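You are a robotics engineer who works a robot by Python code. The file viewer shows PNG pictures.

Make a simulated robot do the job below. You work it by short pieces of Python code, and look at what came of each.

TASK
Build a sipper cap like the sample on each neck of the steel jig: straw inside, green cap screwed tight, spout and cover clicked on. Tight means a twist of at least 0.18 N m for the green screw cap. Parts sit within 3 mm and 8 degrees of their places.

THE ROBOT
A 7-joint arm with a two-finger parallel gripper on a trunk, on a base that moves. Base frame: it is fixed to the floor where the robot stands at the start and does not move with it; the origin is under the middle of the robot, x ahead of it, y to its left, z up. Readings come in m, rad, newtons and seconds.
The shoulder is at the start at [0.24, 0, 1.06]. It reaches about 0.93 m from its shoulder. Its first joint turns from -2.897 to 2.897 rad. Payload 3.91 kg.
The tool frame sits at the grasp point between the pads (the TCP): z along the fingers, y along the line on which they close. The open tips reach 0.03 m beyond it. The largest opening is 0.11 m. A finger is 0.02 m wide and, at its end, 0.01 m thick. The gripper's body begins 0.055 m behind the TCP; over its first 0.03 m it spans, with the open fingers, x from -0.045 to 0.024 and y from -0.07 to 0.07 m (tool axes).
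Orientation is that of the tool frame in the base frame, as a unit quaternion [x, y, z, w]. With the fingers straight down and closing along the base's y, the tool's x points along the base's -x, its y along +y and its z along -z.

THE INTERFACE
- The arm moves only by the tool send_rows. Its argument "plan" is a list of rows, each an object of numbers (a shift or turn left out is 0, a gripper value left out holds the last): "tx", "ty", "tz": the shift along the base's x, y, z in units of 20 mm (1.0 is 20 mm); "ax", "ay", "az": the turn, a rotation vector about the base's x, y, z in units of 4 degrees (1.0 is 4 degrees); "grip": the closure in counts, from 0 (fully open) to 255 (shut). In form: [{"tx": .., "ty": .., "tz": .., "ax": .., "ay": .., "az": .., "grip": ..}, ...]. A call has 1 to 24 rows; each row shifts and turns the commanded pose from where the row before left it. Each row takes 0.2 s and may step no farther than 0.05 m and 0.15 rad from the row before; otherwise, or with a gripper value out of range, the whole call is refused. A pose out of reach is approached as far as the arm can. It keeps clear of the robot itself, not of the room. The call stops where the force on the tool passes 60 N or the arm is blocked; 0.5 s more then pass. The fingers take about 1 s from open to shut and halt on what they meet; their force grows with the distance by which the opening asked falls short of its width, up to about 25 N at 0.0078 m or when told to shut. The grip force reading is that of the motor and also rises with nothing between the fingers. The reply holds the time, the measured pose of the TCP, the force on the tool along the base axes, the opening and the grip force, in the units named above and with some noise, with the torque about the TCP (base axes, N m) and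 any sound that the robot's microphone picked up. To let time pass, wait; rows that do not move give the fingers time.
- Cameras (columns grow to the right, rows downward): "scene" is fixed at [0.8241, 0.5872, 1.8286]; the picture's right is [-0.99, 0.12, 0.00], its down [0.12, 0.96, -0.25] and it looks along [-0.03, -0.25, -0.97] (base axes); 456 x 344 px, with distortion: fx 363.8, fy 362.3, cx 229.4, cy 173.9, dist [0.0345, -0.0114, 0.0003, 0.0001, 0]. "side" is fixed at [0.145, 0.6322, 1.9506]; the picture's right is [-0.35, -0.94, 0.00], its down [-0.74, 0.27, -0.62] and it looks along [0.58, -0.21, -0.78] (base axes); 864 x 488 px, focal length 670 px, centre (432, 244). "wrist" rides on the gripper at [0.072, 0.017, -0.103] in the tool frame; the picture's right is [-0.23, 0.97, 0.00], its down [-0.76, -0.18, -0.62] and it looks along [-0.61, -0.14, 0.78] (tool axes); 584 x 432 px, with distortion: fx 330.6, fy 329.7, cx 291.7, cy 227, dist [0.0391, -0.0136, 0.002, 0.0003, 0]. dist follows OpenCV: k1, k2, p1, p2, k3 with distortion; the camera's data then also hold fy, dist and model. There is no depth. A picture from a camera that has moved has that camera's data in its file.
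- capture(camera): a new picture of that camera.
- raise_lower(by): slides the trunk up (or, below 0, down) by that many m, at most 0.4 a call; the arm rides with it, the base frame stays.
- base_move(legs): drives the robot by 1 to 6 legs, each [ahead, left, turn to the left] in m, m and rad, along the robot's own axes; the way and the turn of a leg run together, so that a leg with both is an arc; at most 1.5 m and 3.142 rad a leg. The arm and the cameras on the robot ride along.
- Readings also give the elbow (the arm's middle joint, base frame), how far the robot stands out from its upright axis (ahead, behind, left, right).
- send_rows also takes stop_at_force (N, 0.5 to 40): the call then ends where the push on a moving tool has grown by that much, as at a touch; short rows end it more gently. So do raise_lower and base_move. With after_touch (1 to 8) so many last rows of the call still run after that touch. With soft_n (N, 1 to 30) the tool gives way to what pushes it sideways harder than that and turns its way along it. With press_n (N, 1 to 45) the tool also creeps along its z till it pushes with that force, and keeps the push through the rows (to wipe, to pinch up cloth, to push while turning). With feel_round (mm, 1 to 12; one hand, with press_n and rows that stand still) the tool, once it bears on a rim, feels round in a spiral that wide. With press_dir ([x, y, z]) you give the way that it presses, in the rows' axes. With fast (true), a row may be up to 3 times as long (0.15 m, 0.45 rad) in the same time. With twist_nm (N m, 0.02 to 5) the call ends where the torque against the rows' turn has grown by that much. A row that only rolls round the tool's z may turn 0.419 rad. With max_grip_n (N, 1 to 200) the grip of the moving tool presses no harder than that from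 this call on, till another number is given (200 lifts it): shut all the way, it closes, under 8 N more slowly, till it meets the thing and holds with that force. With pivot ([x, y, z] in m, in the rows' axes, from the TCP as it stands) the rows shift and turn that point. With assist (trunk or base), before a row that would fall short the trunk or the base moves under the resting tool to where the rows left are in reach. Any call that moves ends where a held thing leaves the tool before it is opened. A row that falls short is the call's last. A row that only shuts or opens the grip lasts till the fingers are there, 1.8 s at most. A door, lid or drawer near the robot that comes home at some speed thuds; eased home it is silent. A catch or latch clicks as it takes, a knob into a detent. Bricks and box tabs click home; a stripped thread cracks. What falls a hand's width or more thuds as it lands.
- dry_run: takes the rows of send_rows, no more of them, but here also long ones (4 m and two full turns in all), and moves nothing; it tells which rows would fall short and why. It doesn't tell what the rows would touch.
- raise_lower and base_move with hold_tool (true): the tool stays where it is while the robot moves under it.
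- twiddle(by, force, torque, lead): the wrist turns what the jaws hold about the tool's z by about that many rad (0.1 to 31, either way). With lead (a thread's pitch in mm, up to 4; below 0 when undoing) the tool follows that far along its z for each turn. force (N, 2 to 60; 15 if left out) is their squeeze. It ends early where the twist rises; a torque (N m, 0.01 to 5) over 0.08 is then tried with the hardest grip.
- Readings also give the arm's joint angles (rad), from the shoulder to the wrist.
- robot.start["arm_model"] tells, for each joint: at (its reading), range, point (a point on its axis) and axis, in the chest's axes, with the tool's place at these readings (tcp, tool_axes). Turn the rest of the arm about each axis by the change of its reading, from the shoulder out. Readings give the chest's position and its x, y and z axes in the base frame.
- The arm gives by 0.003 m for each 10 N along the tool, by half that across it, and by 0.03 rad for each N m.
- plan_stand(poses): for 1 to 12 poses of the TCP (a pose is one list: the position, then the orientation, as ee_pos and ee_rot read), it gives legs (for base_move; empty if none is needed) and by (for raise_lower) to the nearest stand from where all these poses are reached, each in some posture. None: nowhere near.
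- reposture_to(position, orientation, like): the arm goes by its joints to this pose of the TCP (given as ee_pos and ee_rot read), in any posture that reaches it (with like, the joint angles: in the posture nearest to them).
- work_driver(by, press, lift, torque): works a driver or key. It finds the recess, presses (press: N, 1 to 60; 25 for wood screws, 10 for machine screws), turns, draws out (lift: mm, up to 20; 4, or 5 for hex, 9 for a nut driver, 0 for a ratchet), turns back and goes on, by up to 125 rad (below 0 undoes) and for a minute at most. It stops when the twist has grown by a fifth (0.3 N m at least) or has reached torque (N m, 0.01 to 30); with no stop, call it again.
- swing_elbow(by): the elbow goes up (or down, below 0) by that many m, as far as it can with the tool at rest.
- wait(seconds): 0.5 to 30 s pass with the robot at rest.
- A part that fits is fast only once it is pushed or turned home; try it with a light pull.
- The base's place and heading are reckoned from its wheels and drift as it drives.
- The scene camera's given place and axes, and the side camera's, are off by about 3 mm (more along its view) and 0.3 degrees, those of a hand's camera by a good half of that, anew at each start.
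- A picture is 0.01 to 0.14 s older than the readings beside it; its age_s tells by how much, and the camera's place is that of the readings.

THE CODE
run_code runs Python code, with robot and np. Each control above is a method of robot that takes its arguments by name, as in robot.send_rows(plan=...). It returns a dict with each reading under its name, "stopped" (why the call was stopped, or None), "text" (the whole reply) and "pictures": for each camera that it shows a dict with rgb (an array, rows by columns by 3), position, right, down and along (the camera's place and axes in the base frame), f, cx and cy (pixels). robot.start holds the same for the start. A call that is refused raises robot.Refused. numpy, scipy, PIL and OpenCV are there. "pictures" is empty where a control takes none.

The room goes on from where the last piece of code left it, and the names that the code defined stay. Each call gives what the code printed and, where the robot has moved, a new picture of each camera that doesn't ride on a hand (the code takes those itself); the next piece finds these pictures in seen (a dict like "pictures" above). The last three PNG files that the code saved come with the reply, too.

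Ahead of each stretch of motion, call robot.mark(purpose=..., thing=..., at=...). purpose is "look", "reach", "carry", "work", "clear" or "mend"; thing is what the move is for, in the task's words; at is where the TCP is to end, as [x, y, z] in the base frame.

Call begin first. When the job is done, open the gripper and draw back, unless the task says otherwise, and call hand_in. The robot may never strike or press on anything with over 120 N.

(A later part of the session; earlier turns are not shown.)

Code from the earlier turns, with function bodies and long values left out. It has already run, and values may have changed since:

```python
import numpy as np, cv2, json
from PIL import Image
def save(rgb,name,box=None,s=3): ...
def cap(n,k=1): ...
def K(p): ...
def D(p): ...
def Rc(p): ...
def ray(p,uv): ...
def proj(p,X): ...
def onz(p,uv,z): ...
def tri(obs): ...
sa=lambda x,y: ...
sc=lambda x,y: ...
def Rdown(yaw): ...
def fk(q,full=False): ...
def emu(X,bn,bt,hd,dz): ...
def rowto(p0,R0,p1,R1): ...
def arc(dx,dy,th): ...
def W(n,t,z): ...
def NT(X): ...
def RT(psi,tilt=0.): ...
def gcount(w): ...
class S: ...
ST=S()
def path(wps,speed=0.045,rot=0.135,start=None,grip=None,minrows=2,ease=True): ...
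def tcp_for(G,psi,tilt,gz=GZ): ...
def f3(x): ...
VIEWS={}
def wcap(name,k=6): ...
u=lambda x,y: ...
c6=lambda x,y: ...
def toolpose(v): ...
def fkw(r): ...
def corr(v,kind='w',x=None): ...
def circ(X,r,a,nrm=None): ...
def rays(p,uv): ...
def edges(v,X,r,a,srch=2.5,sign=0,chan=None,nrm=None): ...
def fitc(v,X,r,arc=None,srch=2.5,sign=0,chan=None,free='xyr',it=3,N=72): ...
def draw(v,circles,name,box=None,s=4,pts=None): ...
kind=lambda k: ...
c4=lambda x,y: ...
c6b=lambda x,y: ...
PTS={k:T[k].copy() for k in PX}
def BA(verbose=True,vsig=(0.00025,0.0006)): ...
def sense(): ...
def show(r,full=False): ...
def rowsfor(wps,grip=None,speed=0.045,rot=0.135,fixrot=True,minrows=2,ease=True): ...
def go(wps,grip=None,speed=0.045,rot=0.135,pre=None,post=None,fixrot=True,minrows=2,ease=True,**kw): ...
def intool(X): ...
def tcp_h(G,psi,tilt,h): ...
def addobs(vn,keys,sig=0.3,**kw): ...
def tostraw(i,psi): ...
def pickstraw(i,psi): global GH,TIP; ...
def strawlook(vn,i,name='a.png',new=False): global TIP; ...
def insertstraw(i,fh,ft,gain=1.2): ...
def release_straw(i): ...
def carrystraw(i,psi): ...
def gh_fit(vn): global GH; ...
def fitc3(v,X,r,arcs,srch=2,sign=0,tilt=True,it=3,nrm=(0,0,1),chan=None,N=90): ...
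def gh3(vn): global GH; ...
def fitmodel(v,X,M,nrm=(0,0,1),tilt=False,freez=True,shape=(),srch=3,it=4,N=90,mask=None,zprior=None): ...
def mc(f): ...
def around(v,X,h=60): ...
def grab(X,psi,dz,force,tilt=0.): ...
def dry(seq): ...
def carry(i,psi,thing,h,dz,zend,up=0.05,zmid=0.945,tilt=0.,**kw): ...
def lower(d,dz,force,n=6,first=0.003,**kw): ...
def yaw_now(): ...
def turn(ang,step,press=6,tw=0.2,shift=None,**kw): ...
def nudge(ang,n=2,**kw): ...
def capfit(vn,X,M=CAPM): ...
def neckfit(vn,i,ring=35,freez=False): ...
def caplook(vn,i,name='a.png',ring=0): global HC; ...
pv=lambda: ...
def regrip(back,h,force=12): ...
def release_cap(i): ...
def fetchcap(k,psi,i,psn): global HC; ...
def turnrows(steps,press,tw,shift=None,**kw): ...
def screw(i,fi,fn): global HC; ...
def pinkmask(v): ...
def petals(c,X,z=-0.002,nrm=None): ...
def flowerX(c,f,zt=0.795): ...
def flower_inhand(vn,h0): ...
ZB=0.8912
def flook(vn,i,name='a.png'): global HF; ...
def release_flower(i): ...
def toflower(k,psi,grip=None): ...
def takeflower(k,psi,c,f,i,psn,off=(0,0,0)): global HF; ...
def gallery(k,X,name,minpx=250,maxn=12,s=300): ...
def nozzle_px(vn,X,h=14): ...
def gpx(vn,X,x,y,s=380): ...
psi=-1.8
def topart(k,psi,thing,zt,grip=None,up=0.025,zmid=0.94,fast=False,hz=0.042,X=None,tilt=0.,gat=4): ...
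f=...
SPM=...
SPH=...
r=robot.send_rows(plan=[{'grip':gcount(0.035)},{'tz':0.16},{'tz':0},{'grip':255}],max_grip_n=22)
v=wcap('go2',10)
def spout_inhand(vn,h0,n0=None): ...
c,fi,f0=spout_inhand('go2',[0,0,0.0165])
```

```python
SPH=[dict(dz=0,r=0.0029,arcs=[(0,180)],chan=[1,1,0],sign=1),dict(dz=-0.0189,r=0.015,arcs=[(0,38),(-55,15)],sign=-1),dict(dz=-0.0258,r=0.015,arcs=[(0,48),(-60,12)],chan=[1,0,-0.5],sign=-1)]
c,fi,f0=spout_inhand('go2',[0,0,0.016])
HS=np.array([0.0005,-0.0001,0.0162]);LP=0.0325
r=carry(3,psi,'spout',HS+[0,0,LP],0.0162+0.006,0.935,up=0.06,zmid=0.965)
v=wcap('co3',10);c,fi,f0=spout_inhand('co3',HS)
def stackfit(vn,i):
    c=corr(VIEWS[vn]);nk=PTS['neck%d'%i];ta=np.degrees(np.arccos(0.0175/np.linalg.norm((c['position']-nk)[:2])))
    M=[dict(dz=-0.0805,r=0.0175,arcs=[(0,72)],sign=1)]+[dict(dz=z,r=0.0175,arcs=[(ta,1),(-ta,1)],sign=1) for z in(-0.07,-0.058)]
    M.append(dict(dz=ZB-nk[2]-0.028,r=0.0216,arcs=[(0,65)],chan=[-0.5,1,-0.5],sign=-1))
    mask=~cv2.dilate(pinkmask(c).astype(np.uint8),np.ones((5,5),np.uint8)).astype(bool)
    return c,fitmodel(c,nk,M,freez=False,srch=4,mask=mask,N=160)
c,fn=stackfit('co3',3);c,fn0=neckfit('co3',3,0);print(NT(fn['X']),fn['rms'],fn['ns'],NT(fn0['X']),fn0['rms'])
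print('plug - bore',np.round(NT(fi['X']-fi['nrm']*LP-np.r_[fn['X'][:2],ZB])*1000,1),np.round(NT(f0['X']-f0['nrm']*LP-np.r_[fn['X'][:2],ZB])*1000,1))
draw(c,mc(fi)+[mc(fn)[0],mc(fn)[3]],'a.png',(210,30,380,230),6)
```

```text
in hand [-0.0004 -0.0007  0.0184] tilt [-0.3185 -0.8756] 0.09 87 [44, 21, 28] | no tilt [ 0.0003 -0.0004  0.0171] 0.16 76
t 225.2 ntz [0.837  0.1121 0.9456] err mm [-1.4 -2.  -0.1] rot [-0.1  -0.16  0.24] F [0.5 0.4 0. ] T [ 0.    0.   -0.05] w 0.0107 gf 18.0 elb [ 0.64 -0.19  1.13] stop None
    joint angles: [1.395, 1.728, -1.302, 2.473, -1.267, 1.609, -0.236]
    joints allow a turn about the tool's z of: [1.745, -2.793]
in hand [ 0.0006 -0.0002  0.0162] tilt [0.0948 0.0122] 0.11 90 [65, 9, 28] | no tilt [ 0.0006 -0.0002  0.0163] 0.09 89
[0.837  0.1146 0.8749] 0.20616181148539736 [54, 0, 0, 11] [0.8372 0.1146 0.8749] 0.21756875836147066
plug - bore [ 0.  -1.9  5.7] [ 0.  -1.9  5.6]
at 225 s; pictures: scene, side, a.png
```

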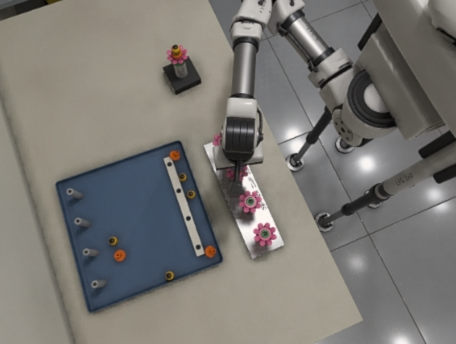

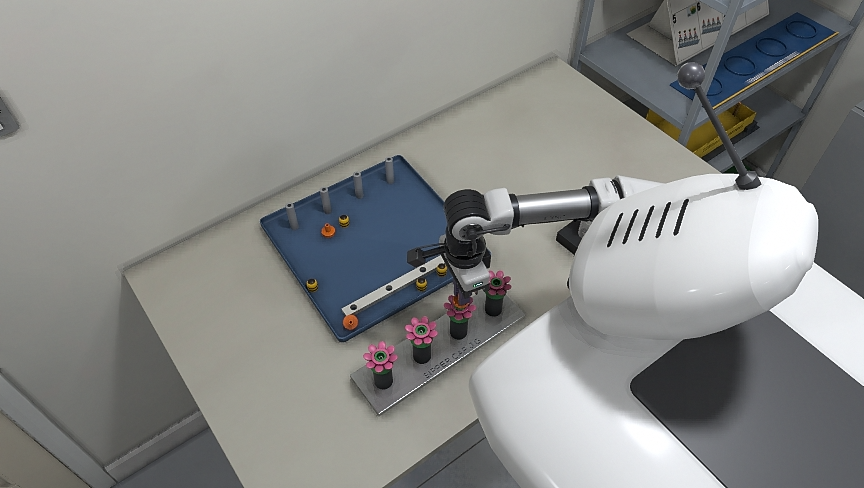

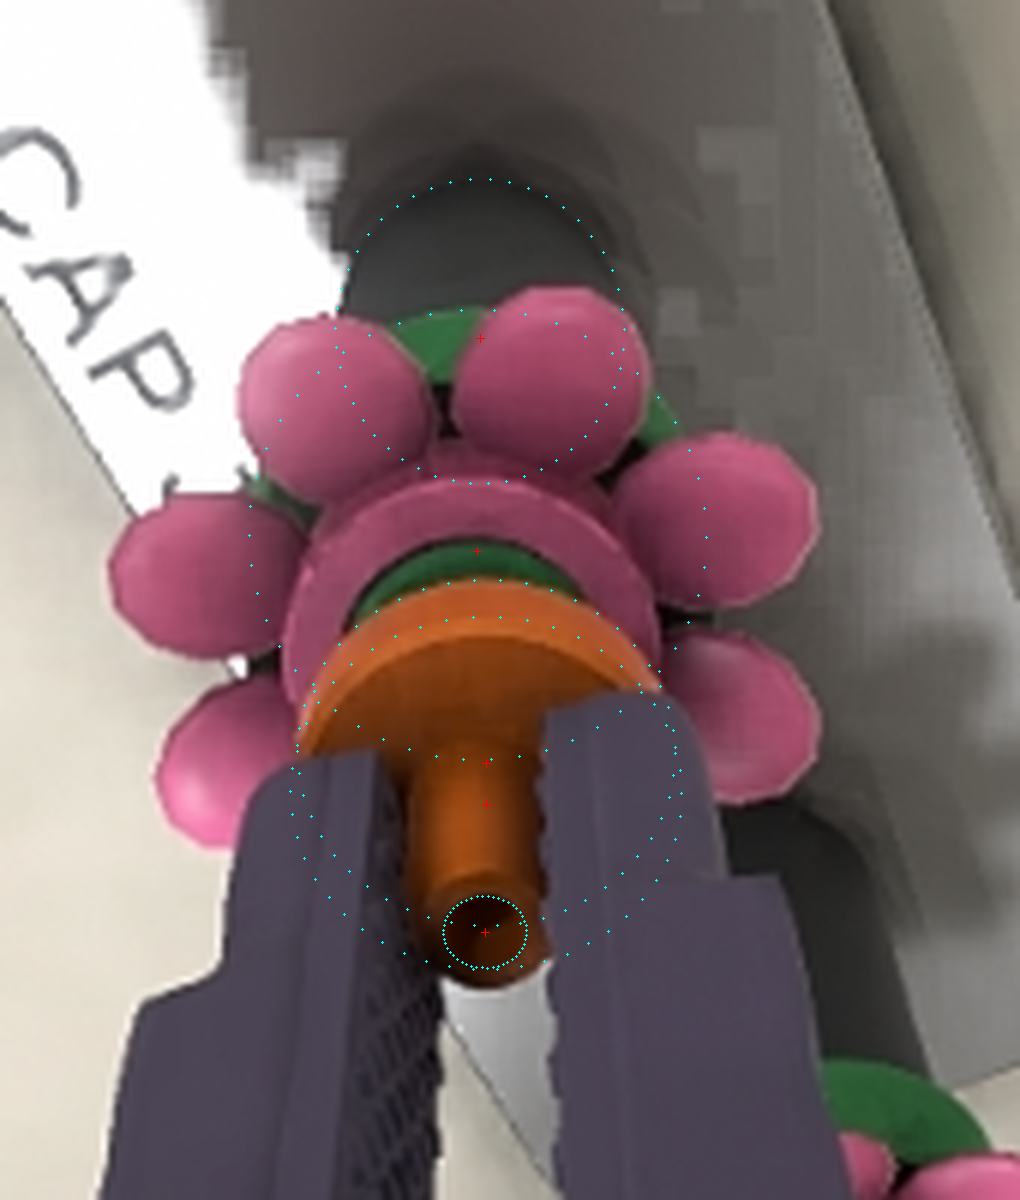

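```python
def slook(vn,i,name='a.png'):
    global HS
    v=wcap(vn,10);c,fi,f0=spout_inhand(vn,HS);c,fn=stackfit(vn,i);top=np.r_[fn['X'][:2],ZB]
    d=top-(fi['X']-fi['nrm']*LP);d0=top-(f0['X']-f0['nrm']*LP)
    print('neck',NT(fn['X']),round(fn['rms'],2),fn['ns'],'plug - bore',np.round(NT(-d)*1000,1),np.round(NT(-d0)*1000,1))
    draw(c,mc(fi)+[mc(fn)[0],mc(fn)[3]],name,(210,40,380,230),5);return fi,fn,d
d=np.r_[fn['X'][:2],ZB]-(fi['X']-fi['nrm']*LP);HS=intool(fi['X'])
r=lower(d*1.05,-d[2]+0.009,4,n=8,first=0.002)
fi,fn,d=slook('so3',3)
```

```text
t 227.0 ntz [0.8387 0.1155 0.9387] err mm [1.7 1.3 7.8] rot [ 0.04  0.3  -0.47] F [ 0.2 -0.9  0.8] T [-0.04  0.01  0.03] w 0.0107 gf 17.7 elb [ 0.65 -0.19  1.12] stop stopped in row 7: the force on the tool changed by as much as was asked; the commanded pose now lies on the row's line, as far along as the tool got
    joint angles: [1.379, 1.716, -1.321, 2.47, -1.281, 1.611, -0.216]
    joints allow a turn about the tool's z of: [1.92, -2.793]
    stopped in row 7: the force on the tool changed by as much as was asked; the commanded pose now lies on the row's line, as far along as the tool got
in hand [ 0.0007 -0.0002  0.0161] tilt [ 0.2546 -0.0093] 0.09 96 [64, 15, 28] | no tilt [ 0.0005 -0.0003  0.0164] 0.18 98
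neck [0.8377 0.1148 0.8749] 0.15 [41, 5, 0, 15] plug - bore [ 0.6  1.3 -1. ] [ 0.6  1.2 -1.4]
at 227 s; pictures: scene, side, a.png
```

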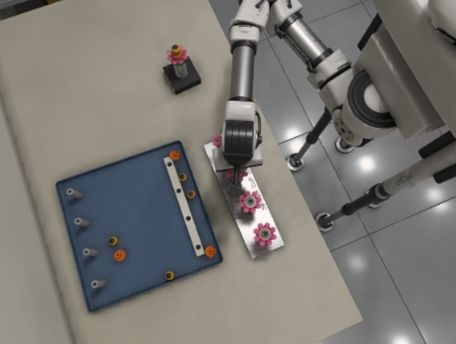

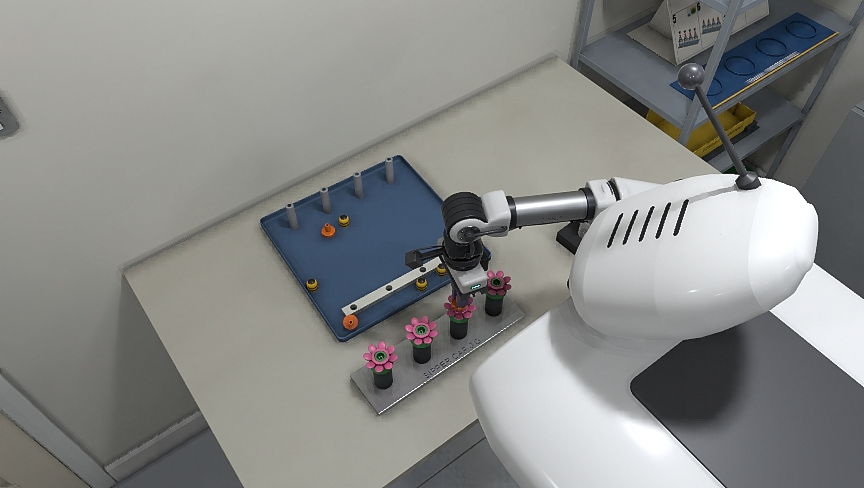

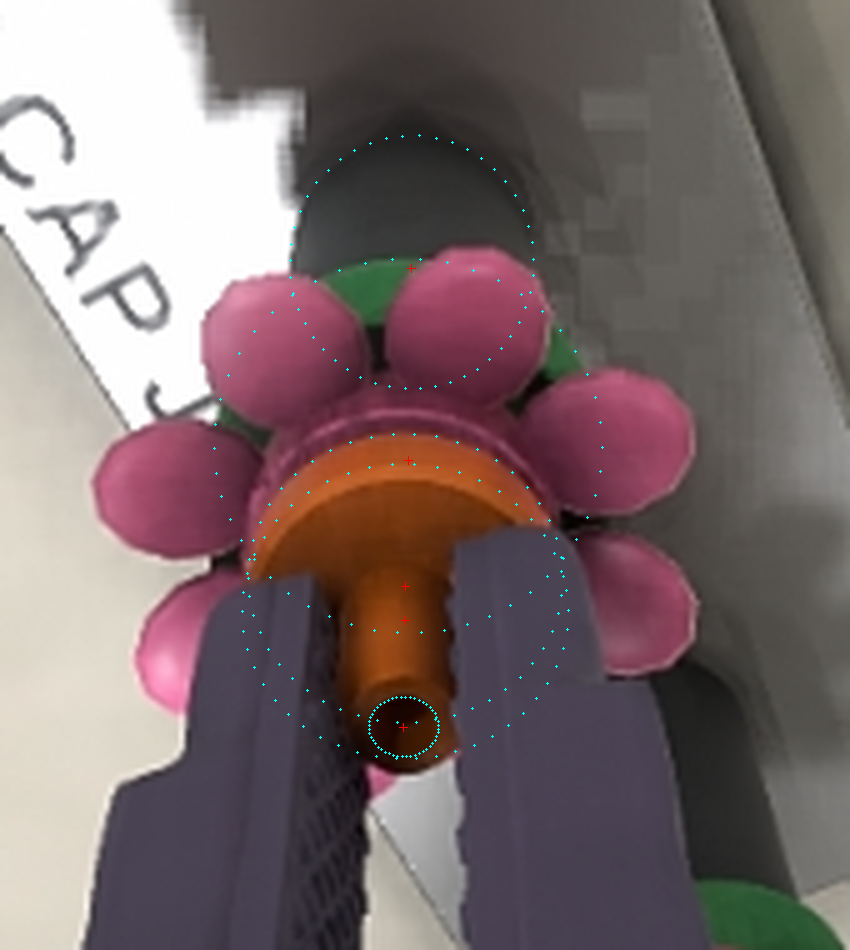

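```python
def shift(d,dz=0.):
    r=robot.send_rows(plan=[dict(tx=float(d[0]/0.02),ty=float(d[1]/0.02),tz=float(dz/0.02)),{'tz':0}]);ST.p=ST.P+[d[0],d[1],dz];show(r);return r
r=shift(d,0.0003)
fi,fn,d=slook('so3b',3)
```

```text
t 227.5 ntz [0.8387 0.1155 0.9389] err mm [ 0.6  1.3 -0.1] rot [ 0.09  0.31 -0.46] F [-0.4  0.4  0.1] T [-0.02  0.02 -0.04] w 0.0107 gf 18.2 elb [ 0.65 -0.19  1.12] stop None
    joint angles: [1.381, 1.716, -1.321, 2.471, -1.279, 1.609, -0.218]
    joints allow a turn about the tool's z of: [1.92, -2.793]
in hand [ 0.0008 -0.0002  0.0159] tilt [0.3553 0.072 ] 0.09 99 [67, 15, 28] | no tilt [ 0.0005 -0.0003  0.0164] 0.08 99
neck [0.8378 0.1149 0.8749] 0.16 [37, 5, 0, 15] plug - bore [ 0.5  1.3 -0.7] [ 0.5  1.2 -1.2]
at 228 s; pictures: scene, side, a.png
```

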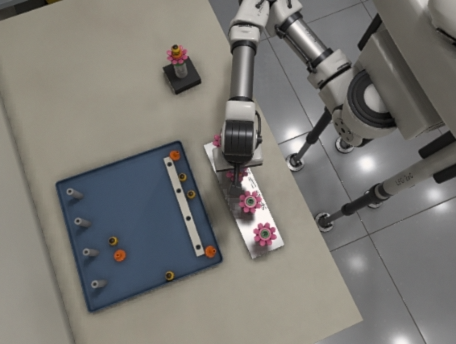

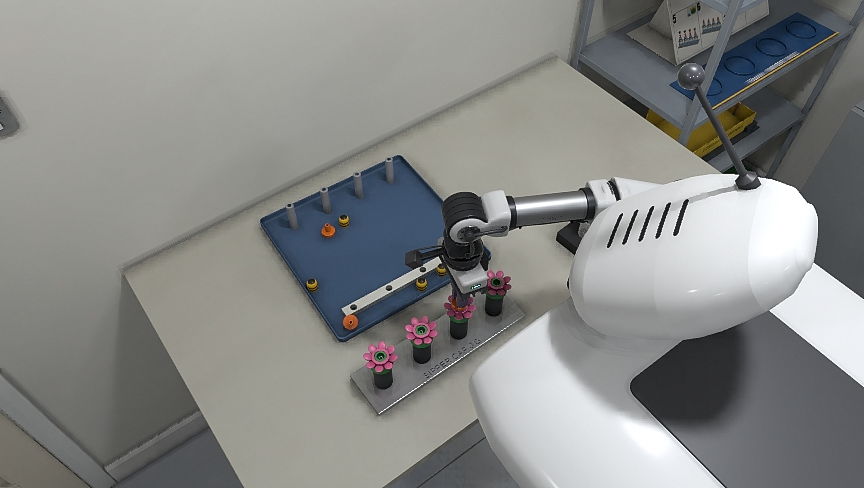

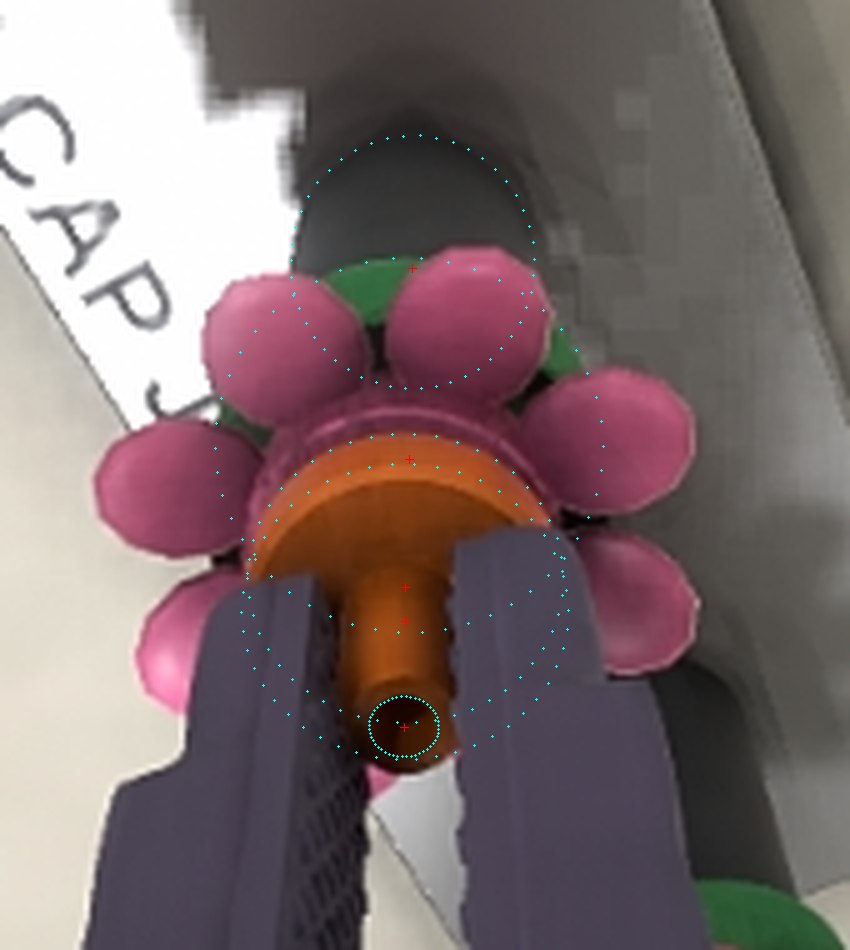

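```python
robot.mark(purpose='work',thing='spout',at=f3(ST.P-[0,0,0.006]))
r=robot.send_rows(plan=[{'tz':0}]*4,press_n=22,feel_round=3);show(r)
fi,fn,d=slook('po3',3)
```

```text
t 229.8 ntz [0.8374 0.1137 0.9348] err mm [-0.7 -0.5 -4.2] rot [ 0.24  0.18 -0.45] F [-2.3  0.8 -0.3] T [ 0.05  0.03 -0.04] w 0.0107 gf 18.2 elb [ 0.65 -0.19  1.12] stop stopped in row 4: it sank and bears again, or is held from two sides; the commanded pose is now the measured one
    mean force: [0.04, -1.14, 6.63]
    joint angles: [1.386, 1.709, -1.339, 2.478, -1.299, 1.6, -0.22]
    joints allow a turn about the tool's z of: [2.094, -2.793]
    the tool went since the first touch: [0.0, -0.0005, -0.0014]
    heard: snap
    stopped in row 4: it sank and bears again, or is held from two sides; the commanded pose is now the measured one
in hand [ 0.0012 -0.      0.0147] tilt [1.0126 0.3113] 0.09 102 [67, 20, 28] | no tilt [ 0.0002 -0.0003  0.0163] 0.18 104
neck [0.8369 0.1142 0.8749] 0.19 [42, 5, 0, 16] plug - bore [ 0.2  0.3 -3.6] [ 0.1 -0.  -5.2]
at 230 s; pictures: scene, side, a.png
```

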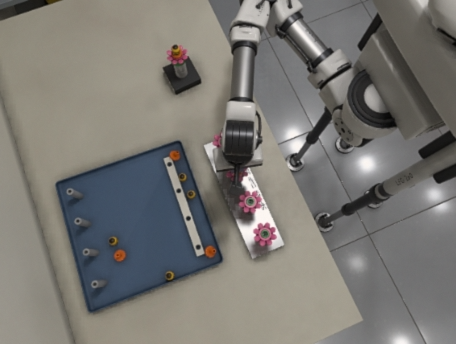

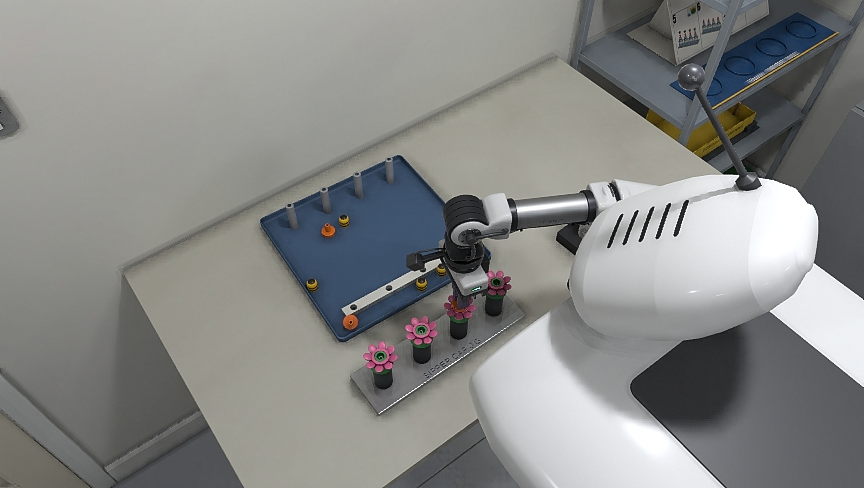

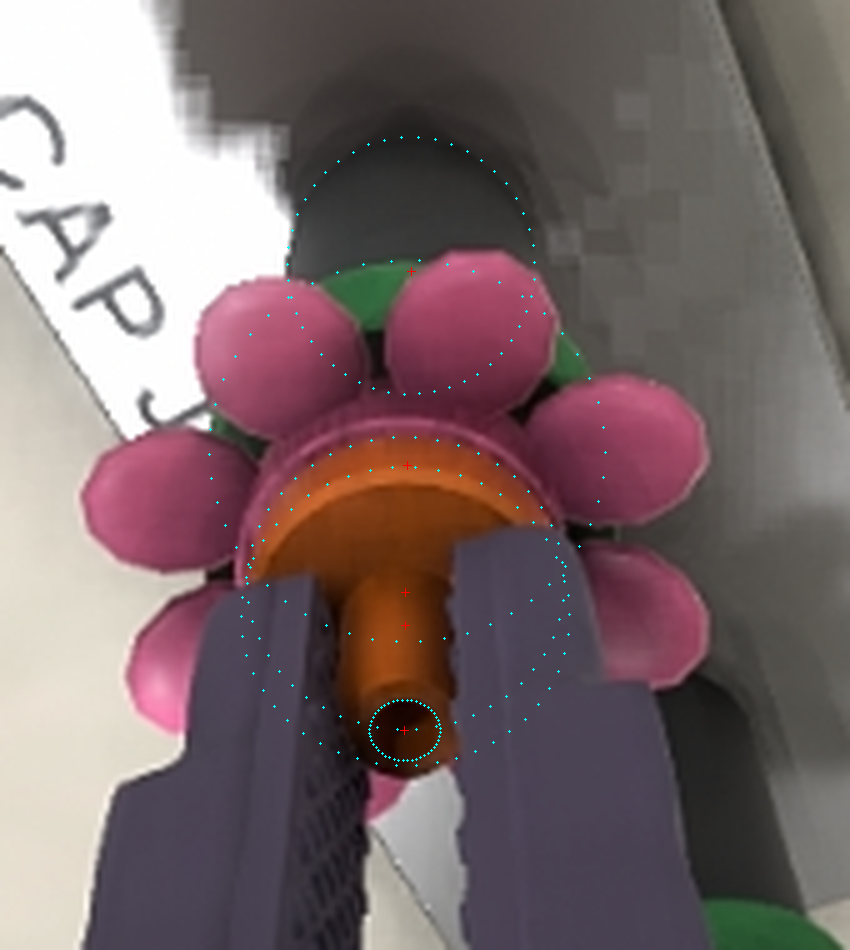

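```python
def pull(dz=0.003,f=4):
    z0=ST.P[2];r=robot.send_rows(plan=[{'tz':dz/0.02/3}]*3+[{'tz':0}]*2,stop_at_force=f);ST.p=ST.P+[0,0,dz];show(r);print('rose mm',round((ST.P[2]-z0)*1000,1));return r
r=pull()
fi,fn,d=slook('lo3',3)
```

```text
t 231.1 ntz [0.8373 0.1137 0.9349] err mm [-0.1  0.1 -3. ] rot [ 0.19  0.15 -0.45] F [-0.5  0.5 -0.3] T [ 0.01 -0.03  0.  ] w 0.0107 gf 17.9 elb [ 0.65 -0.19  1.12] stop stopped in row 4: the force on the tool changed by as much as was asked; the commanded pose now lies on the row's line, as far along as the tool got
    joint angles: [1.386, 1.709, -1.339, 2.48, -1.3, 1.6, -0.218]
    joints allow a turn about the tool's z of: [1.92, -2.793]
    stopped in row 4: the force on the tool changed by as much as was asked; the commanded pose now lies on the row's line, as far along as the tool got
rose mm 0.0
in hand [ 0.0011 -0.      0.0148] tilt [0.9604 0.2981] 0.09 103 [68, 19, 28] | no tilt [ 0.0002 -0.0002  0.0163] 0.19 104
neck [0.8369 0.1142 0.8749] 0.23 [44, 5, 0, 16] plug - bore [ 0.2  0.3 -3.6] [ 0.1 -0.  -5.1]
at 231 s; pictures: scene, side, a.png
```

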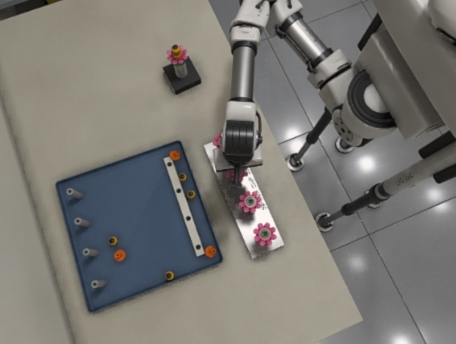

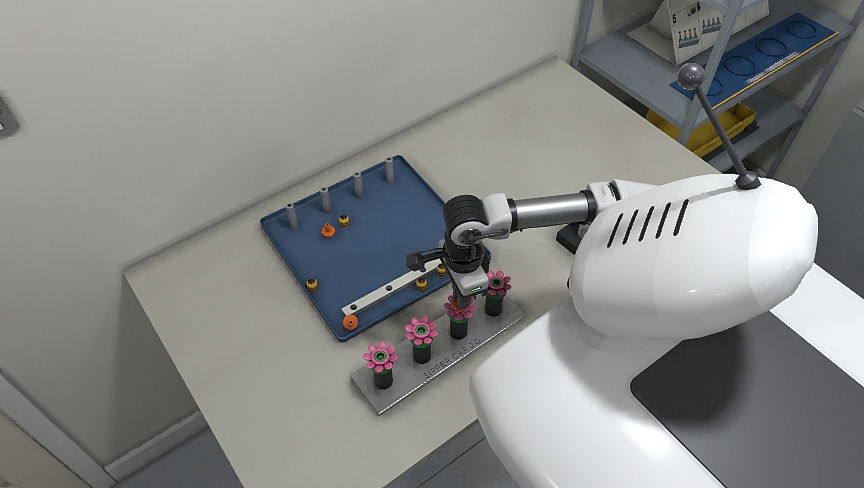

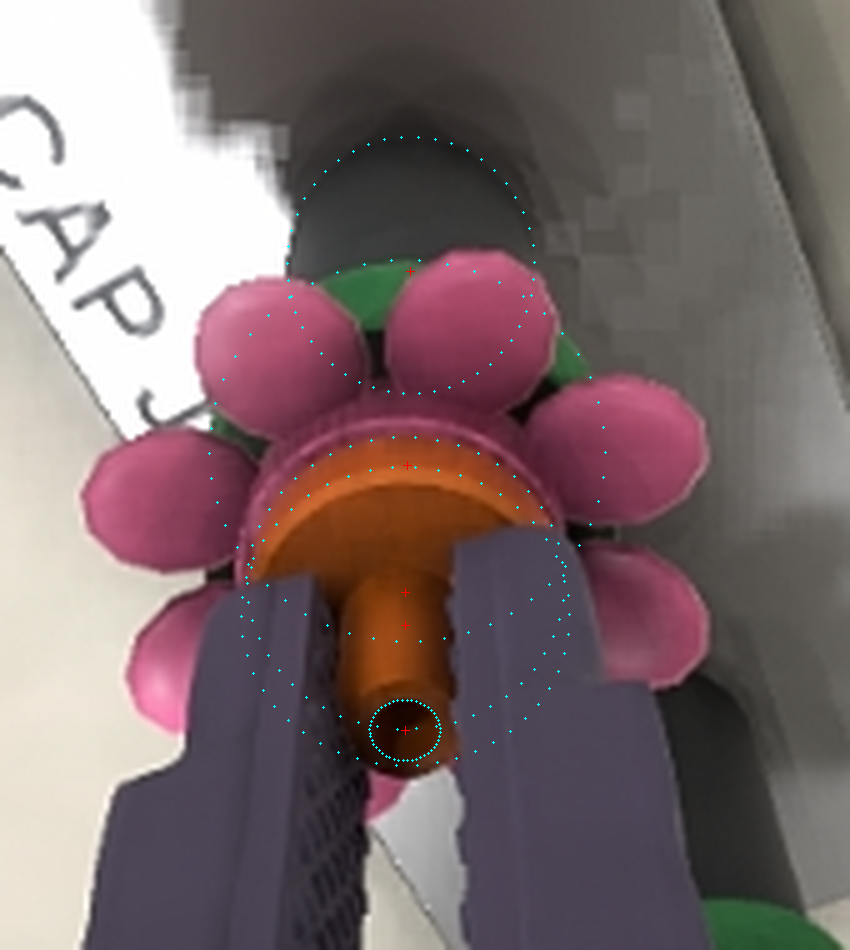

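```python
def release_spout(i):
    robot.mark(purpose='clear',thing='spout',at=f3(ST.P+[0,0,0.025]))
    r=robot.send_rows(plan=[{'grip':gcount(0.038)}]);show(r)
    vn='do%d'%i;wcap(vn,10);c,f=capfit(vn,np.r_[PTS['neck%d'%i][:2],ZB+0.0262],SPM);ft=fitmodel(c,f['X'],SPM,srch=2,tilt=True);c,fn=stackfit(vn,i)
    print('spout done',NT(f['X']),round(f['rms'],2),f['inl'],'tilt',np.degrees(NT(ft['nrm']))[:2],'vs neck',np.round(NT(f['X']-fn['X'])*1000,1));return draw(c,mc(f),None,(220,70,370,220),5)
a=release_spout(3)
r=topart('o1',-1.8,'spout',0.016,up=0.024,zmid=0.96,hz=0.042)
wcap('ho1',10);c,f=capfit('ho1',PTS['o1']+[0,0,0.001],SPM);print(NT(f['X']),f['rms'],f['inl'])
b=draw(c,mc(f),None,(220,70,370,220),5);Image.fromarray(np.hstack([a,b])).save('a.png');save(VIEWS['ho1']['rgb'],'b.png',(0,0,584,300),2.4)
```

```text
t 231.8 ntz [0.8373 0.1137 0.9349] err mm [-0.1  0.1 -3. ] rot [ 0.2   0.15 -0.45] F [ 0.5 -0.1 -0.6] T [0.   0.01 0.  ] w 0.0377 gf 0.1 elb [ 0.65 -0.19  1.12] stop None
    mean force: [0.08, 0.1, -0.03]
    joint angles: [1.386, 1.709, -1.339, 2.48, -1.3, 1.6, -0.218]
    joints allow a turn about the tool's z of: [1.92, -2.793]
spout done [0.8371 0.1143 0.9189] 0.13 166 tilt [0.2066 0.0513] vs neck [ 0.2  0.  44.1]
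t 234.4 ntz [1.2178 0.191  0.8569] err mm [-0.8  0.5 -0.4] rot [0.22 0.28 0.08] F [-0.2 -0.1  0.3] T [-0.02  0.06  0.02] w 0.0377 gf 0.1 elb [0.89 0.03 1.07] stop None
    joint angles: [0.426, 1.609, -1.639, 0.974, -1.496, 1.538, -0.798]
    joints allow a turn about the tool's z of: [3.84, -2.094]
[1.2167 0.1922 0.8173] 0.07257480765628803 179
at 234 s; pictures: scene, side, a.png, b.png
```

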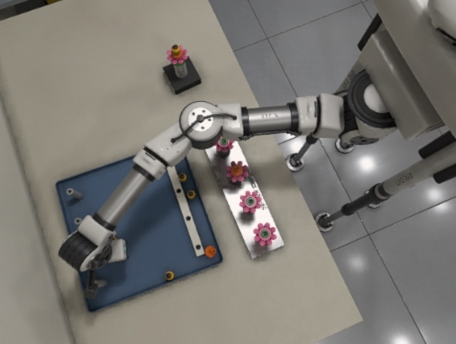

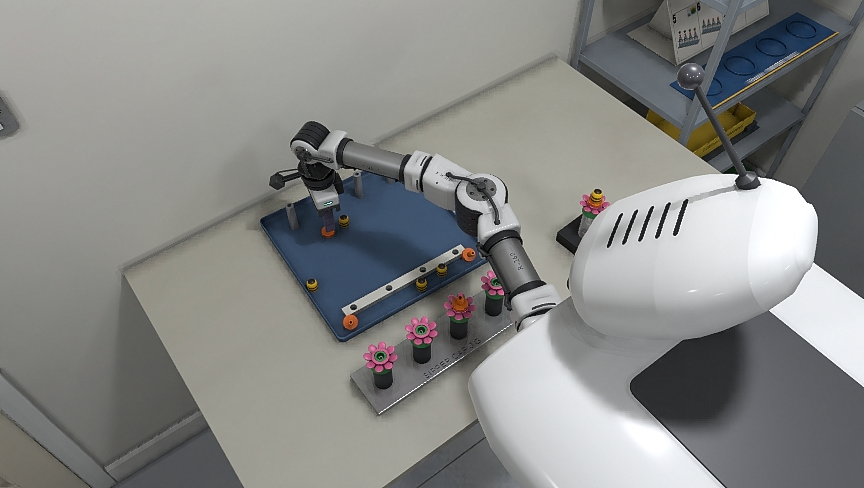

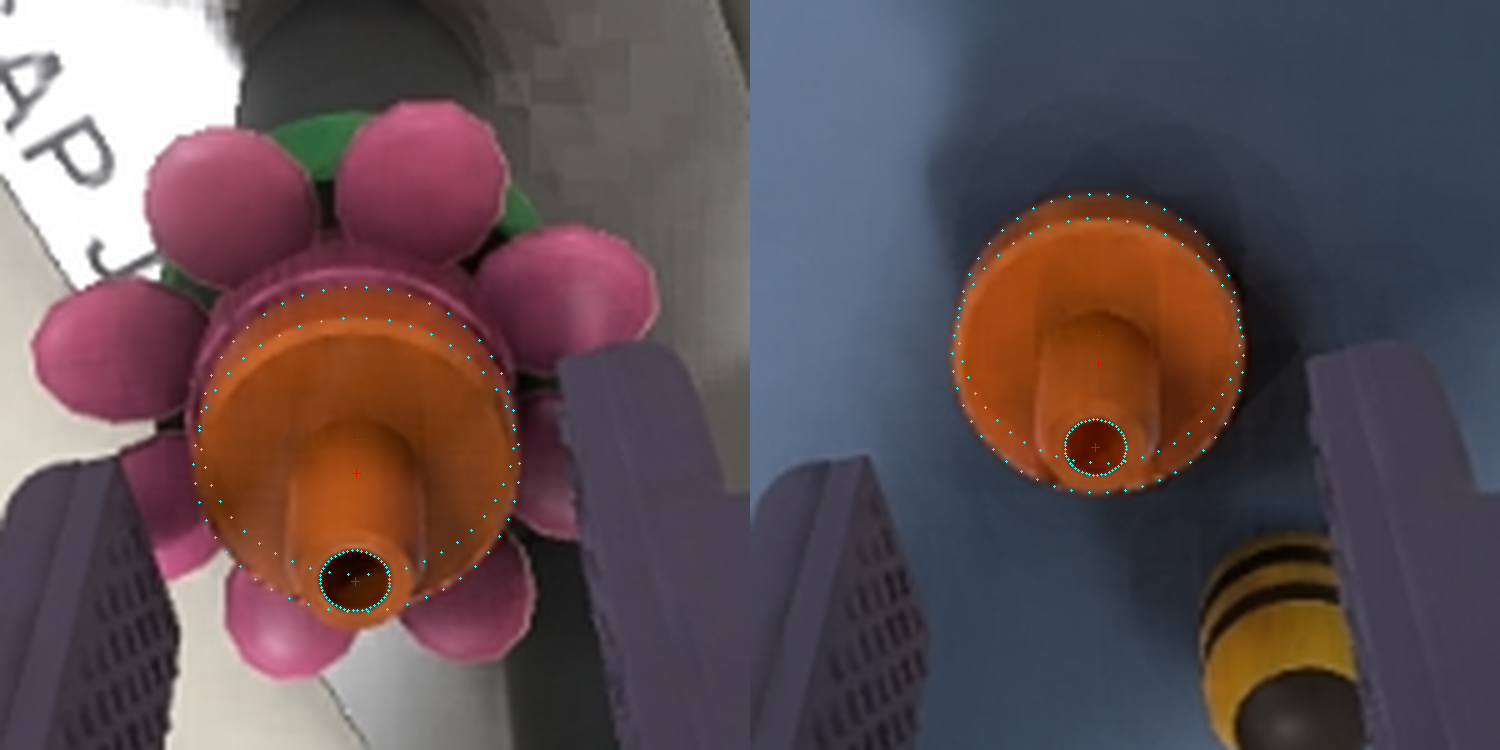

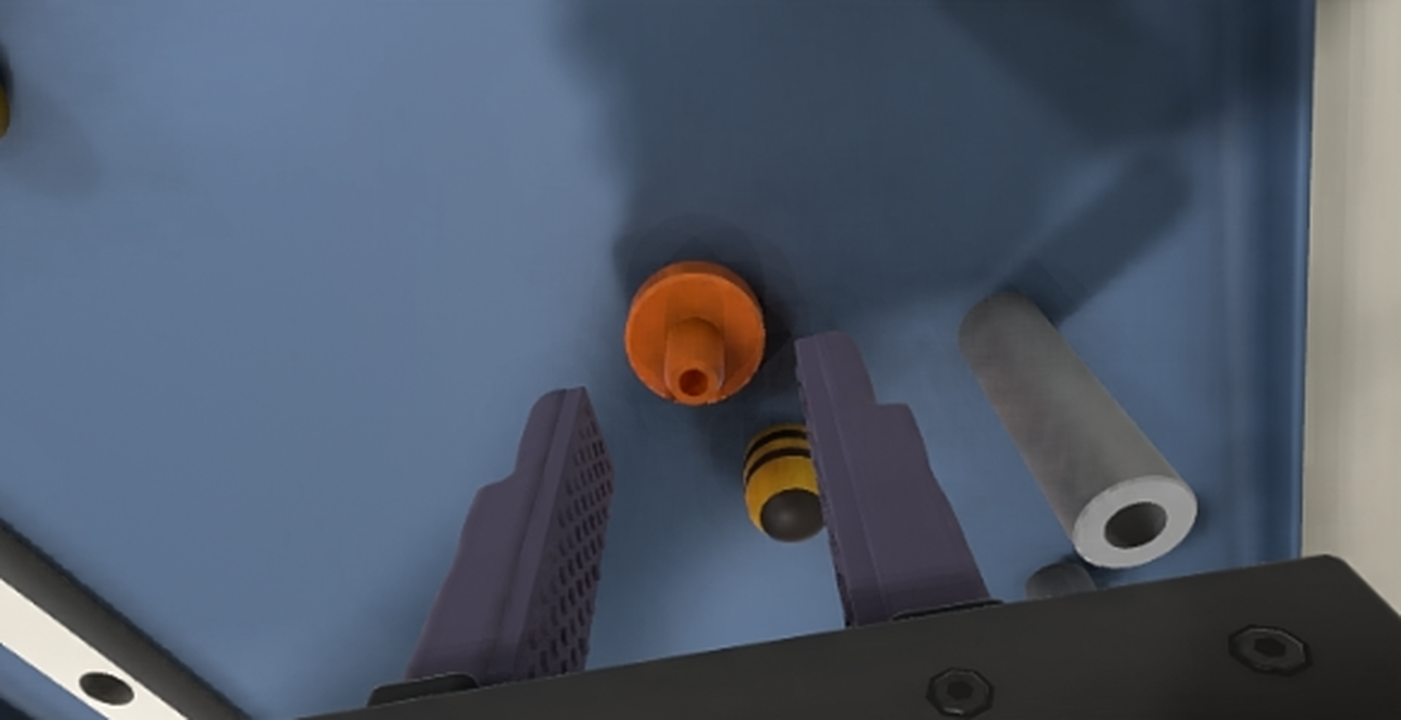

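```python
r=grab(f['X'],-1.8,0.0165,22)
assert 0.009<r['gripper_width']<0.013
wcap('go1',10);c,fi,f0=spout_inhand('go1',[0,0,0.0165]);HS=intool(f0['X']);HS[1]=-0.0001
r=carry(2,-1.8,'spout',HS+[0,0,LP],0.0162+0.007,0.935,up=0.06,zmid=0.965)
fi,fn,d=slook('co2',2)
```

```text
t 236.6 ntz [1.2179 0.1914 0.832 ] err mm [ 1.1 -0.8 -1.7] rot [ 0.   -0.28  0.12] F [-0.4  0.  -0.3] T [0.04 0.01 0.01] w 0.0108 gf 21.7 elb [0.89 0.03 1.06] stop None
    mean force: [0.09, 0.13, 0.05]
    joint angles: [0.426, 1.58, -1.658, 0.981, -1.518, 1.499, -0.787]
    joints allow a turn about the tool's z of: [3.84, -2.094]
in hand [-0.002  -0.0009  0.0181] tilt [-0.7679 -1.1458] 0.18 79 [37, 20, 27] | no tilt [-0.0007 -0.0003  0.0156] 0.1 71
t 239.7 ntz [0.8363 0.2051 0.947 ] err mm [-1.4 -0.3  0.8] rot [-0.43  0.35 -0.42] F [-0.4  0.1  0.2] T [ 0.01 -0.   -0.01] w 0.0107 gf 21.6 elb [ 0.75 -0.15  1.14] stop None
    joint angles: [1.082, 1.791, -1.321, 2.459, -1.236, 1.56, 0.07]
    joints allow a turn about the tool's z of: [2.967, -3.142]
in hand [-0.0017 -0.0004  0.0173] tilt [-1.1233 -0.1182] 0.09 81 [61, 7, 27] | no tilt [-0.0005 -0.0002  0.0153] 0.08 81
neck [0.8368 0.205  0.8749] 0.17 [39, 0, 0, 15] plug - bore [-1.3 -1.2  6.1] [-1.1 -0.8  8. ]
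at 240 s; pictures: scene, side, a.png
```

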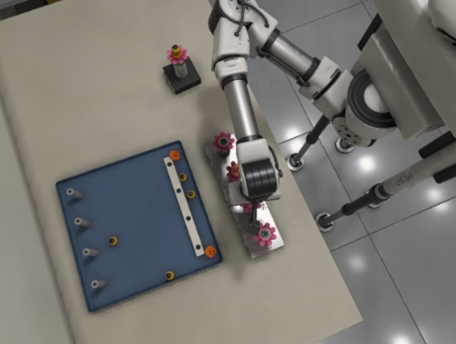

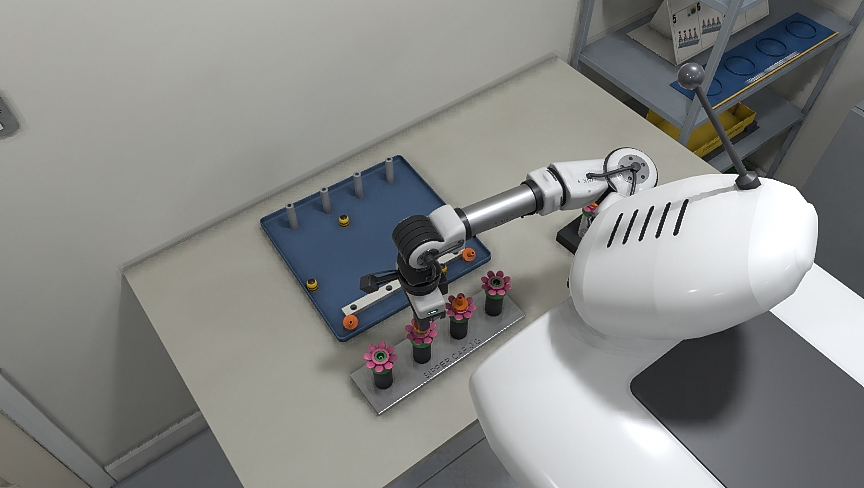

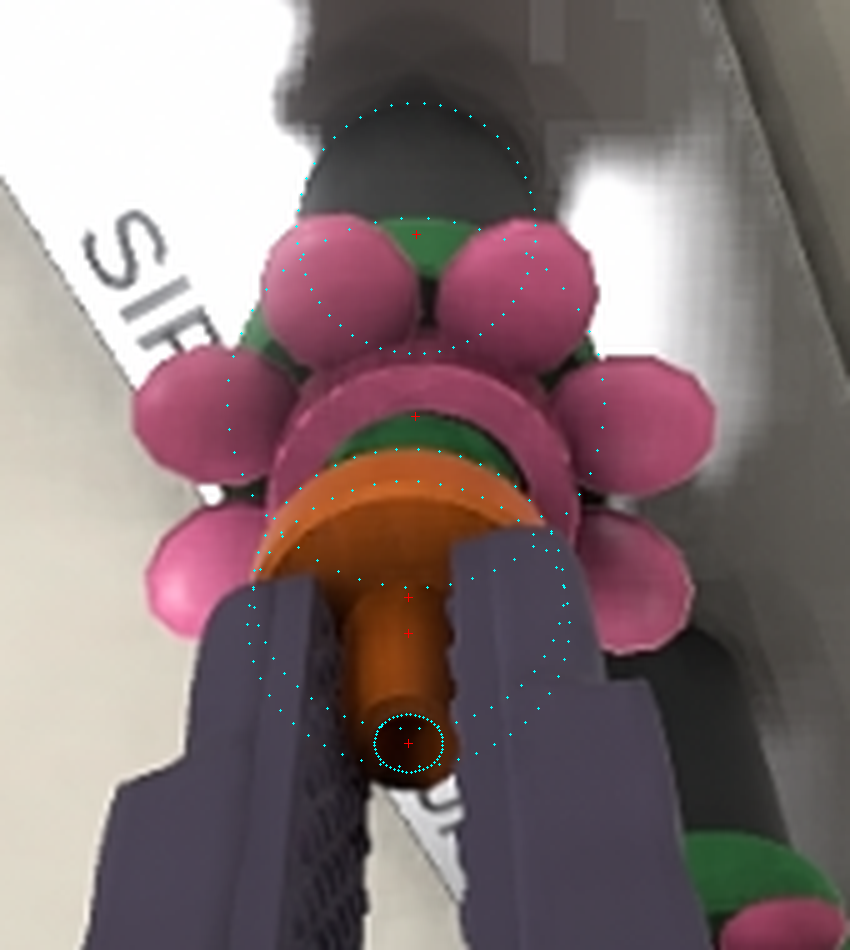

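```python
def lower2(d,dz,force,n=6,first=0.002):
    d=np.array(d)*[1,1,0];rows=[dict(tx=float(d[0]/0.02),ty=float(d[1]/0.02),tz=-first/0.02)]+[{'tz':float(-(dz-first)/n/0.02)}]*n
    P2=ST.P+d-[0,0,dz];r=robot.send_rows(plan=rows,stop_at_force=force);ST.p=P2;show(r);return r
def press_home(thing,force=22,feel=3):
    robot.mark(purpose='work',thing=thing,at=f3(ST.P-[0,0,0.003]))
    r=robot.send_rows(plan=[{'tz':0}]*4,press_n=force,feel_round=feel);show(r);return r
r=lower2(W(1.1,0.8,0)*0.001*0.65,0.008+0.008,4,n=7)
fi,fn,d=slook('so2',2)
assert np.linalg.norm(d[:2])<0.0025
r=press_home('spout')
fi,fn,d=slook('po2',2)
if 'snap' in r['text']: r=pull()
```

```text
t 241.9 ntz [0.8388 0.2058 0.9327] err mm [1.8 0.1 1.7] rot [-0.4   0.41 -0.36] F [-3.4 -2.8 -0.7] T [-0.01 -0.01  0.  ] w 0.0107 gf 21.5 elb [ 0.75 -0.14  1.14] stop stopped in row 8: the force on the tool changed by as much as was asked; the commanded pose now lies on the row's line, as far along as the tool got
    joint angles: [1.075, 1.778, -1.368, 2.466, -1.278, 1.541, 0.075]
    joints allow a turn about the tool's z of: [2.967, -3.142]
    heard: snap
    stopped in row 8: the force on the tool changed by as much as was asked; the commanded pose now lies on the row's line, as far along as the tool got
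in hand [-0.0012 -0.0003  0.0165] tilt [-0.2746 -0.1931] 0.16 81 [60, 19, 23] | no tilt [-0.0009 -0.0003  0.016 ] 0.08 84
neck [0.8383 0.2049 0.8749] 0.24 [37, 8, 0, 17] plug - bore [-0.3 -0.5 -7.5] [-0.3 -0.3 -6.9]
t 249.2 ntz [0.838  0.2045 0.932 ] err mm [ 1.  -1.2  1. ] rot [ 0.99 -0.18 -0.96] F [-2.1 -0.1  3.2] T [-0.    0.03 -0.05] w 0.0107 gf 21.4 elb [ 0.74 -0.15  1.14] stop stopped in row 4: it sank and bears again, or is held from two sides; the commanded pose is now the measured one
    mean force: [-2.08, -0.36, 8.55]
    joint angles: [1.094, 1.768, -1.363, 2.477, -1.286, 1.524, 0.073]
    joints allow a turn about the tool's z of: [2.967, -3.142]
    the tool went since the first touch: [-0.0001, -0.0007, -0.0005]
    stopped in row 4: it sank and bears again, or is held from two sides; the commanded pose is now the measured one
in hand [ 0.0129  0.0032 -0.0084] tilt [11.414   3.9581] 0.24 74 [62, 7, 23] | no tilt [ 0.0158  0.0038 -0.0132] 0.27 53
neck [0.8379 0.2045 0.8749] 0.18 [44, 0, 0, 15] plug - bore [ 2.7  6.4 17.5] [ 7.7 14.7 21.7]
at 249 s; pictures: scene, side, a.png
```

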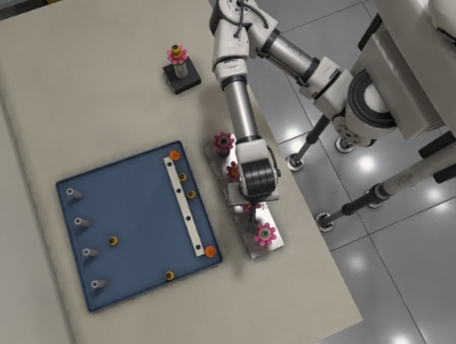

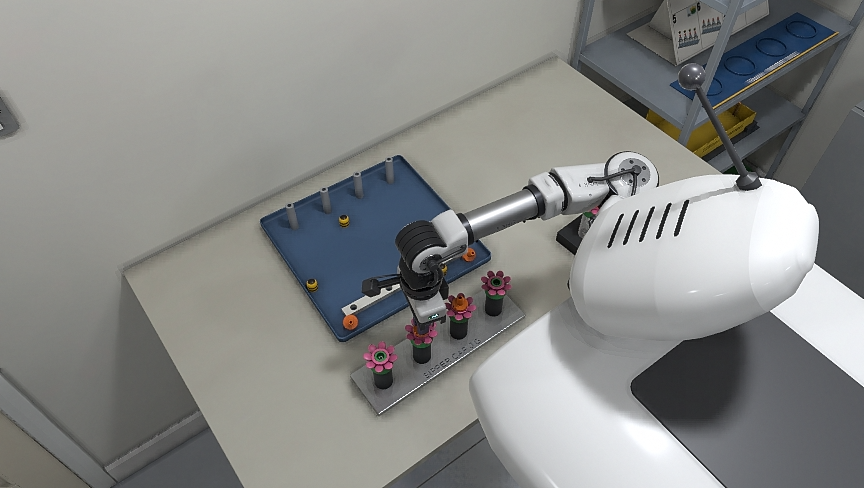

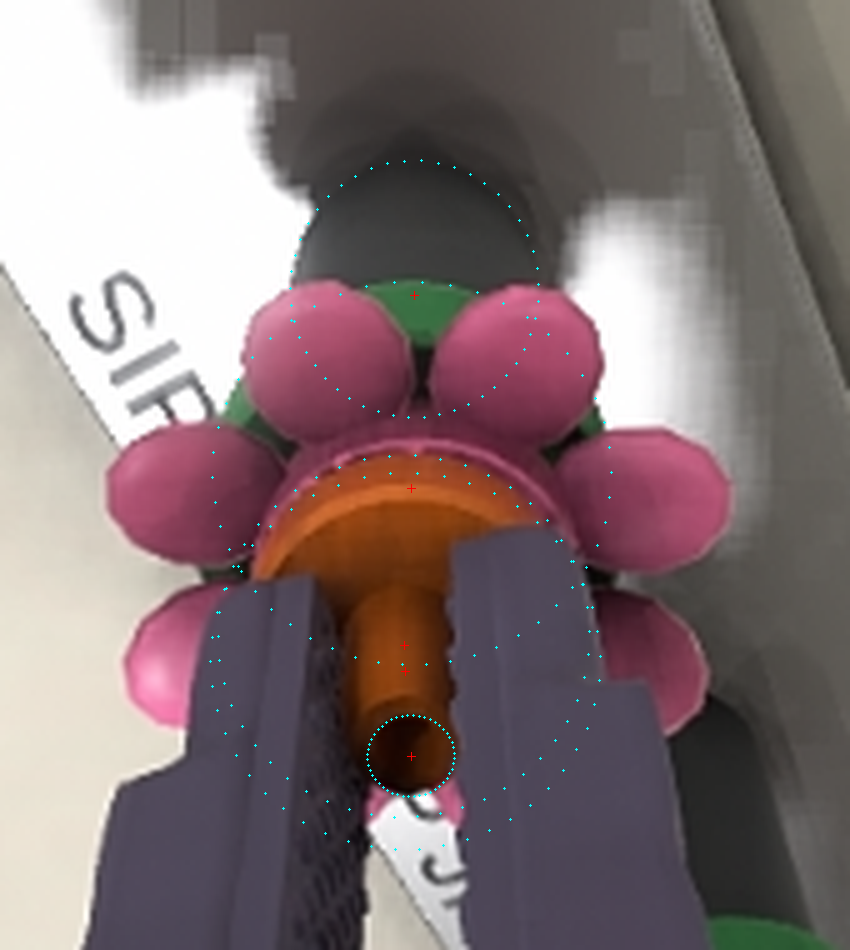

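```python
r=pull(0.0035,6)
```

```text
t 250.4 ntz [0.838  0.2045 0.932 ] err mm [-0.  -0.  -3.5] rot [ 0.96 -0.22 -0.96] F [ 0.  -0.9 -1.9] T [ 0.01 -0.01  0.  ] w 0.0107 gf 21.8 elb [ 0.74 -0.15  1.14] stop stopped in row 4: the force on the tool changed by as much as was asked; the commanded pose now lies on the row's line, as far along as the tool got
    joint angles: [1.094, 1.77, -1.363, 2.478, -1.286, 1.524, 0.075]
    joints allow a turn about the tool's z of: [2.967, -3.142]
    stopped in row 4: the force on the tool changed by as much as was asked; the commanded pose now lies on the row's line, as far along as the tool got
rose mm 0.0
at 250 s; pictures: scene, side
```

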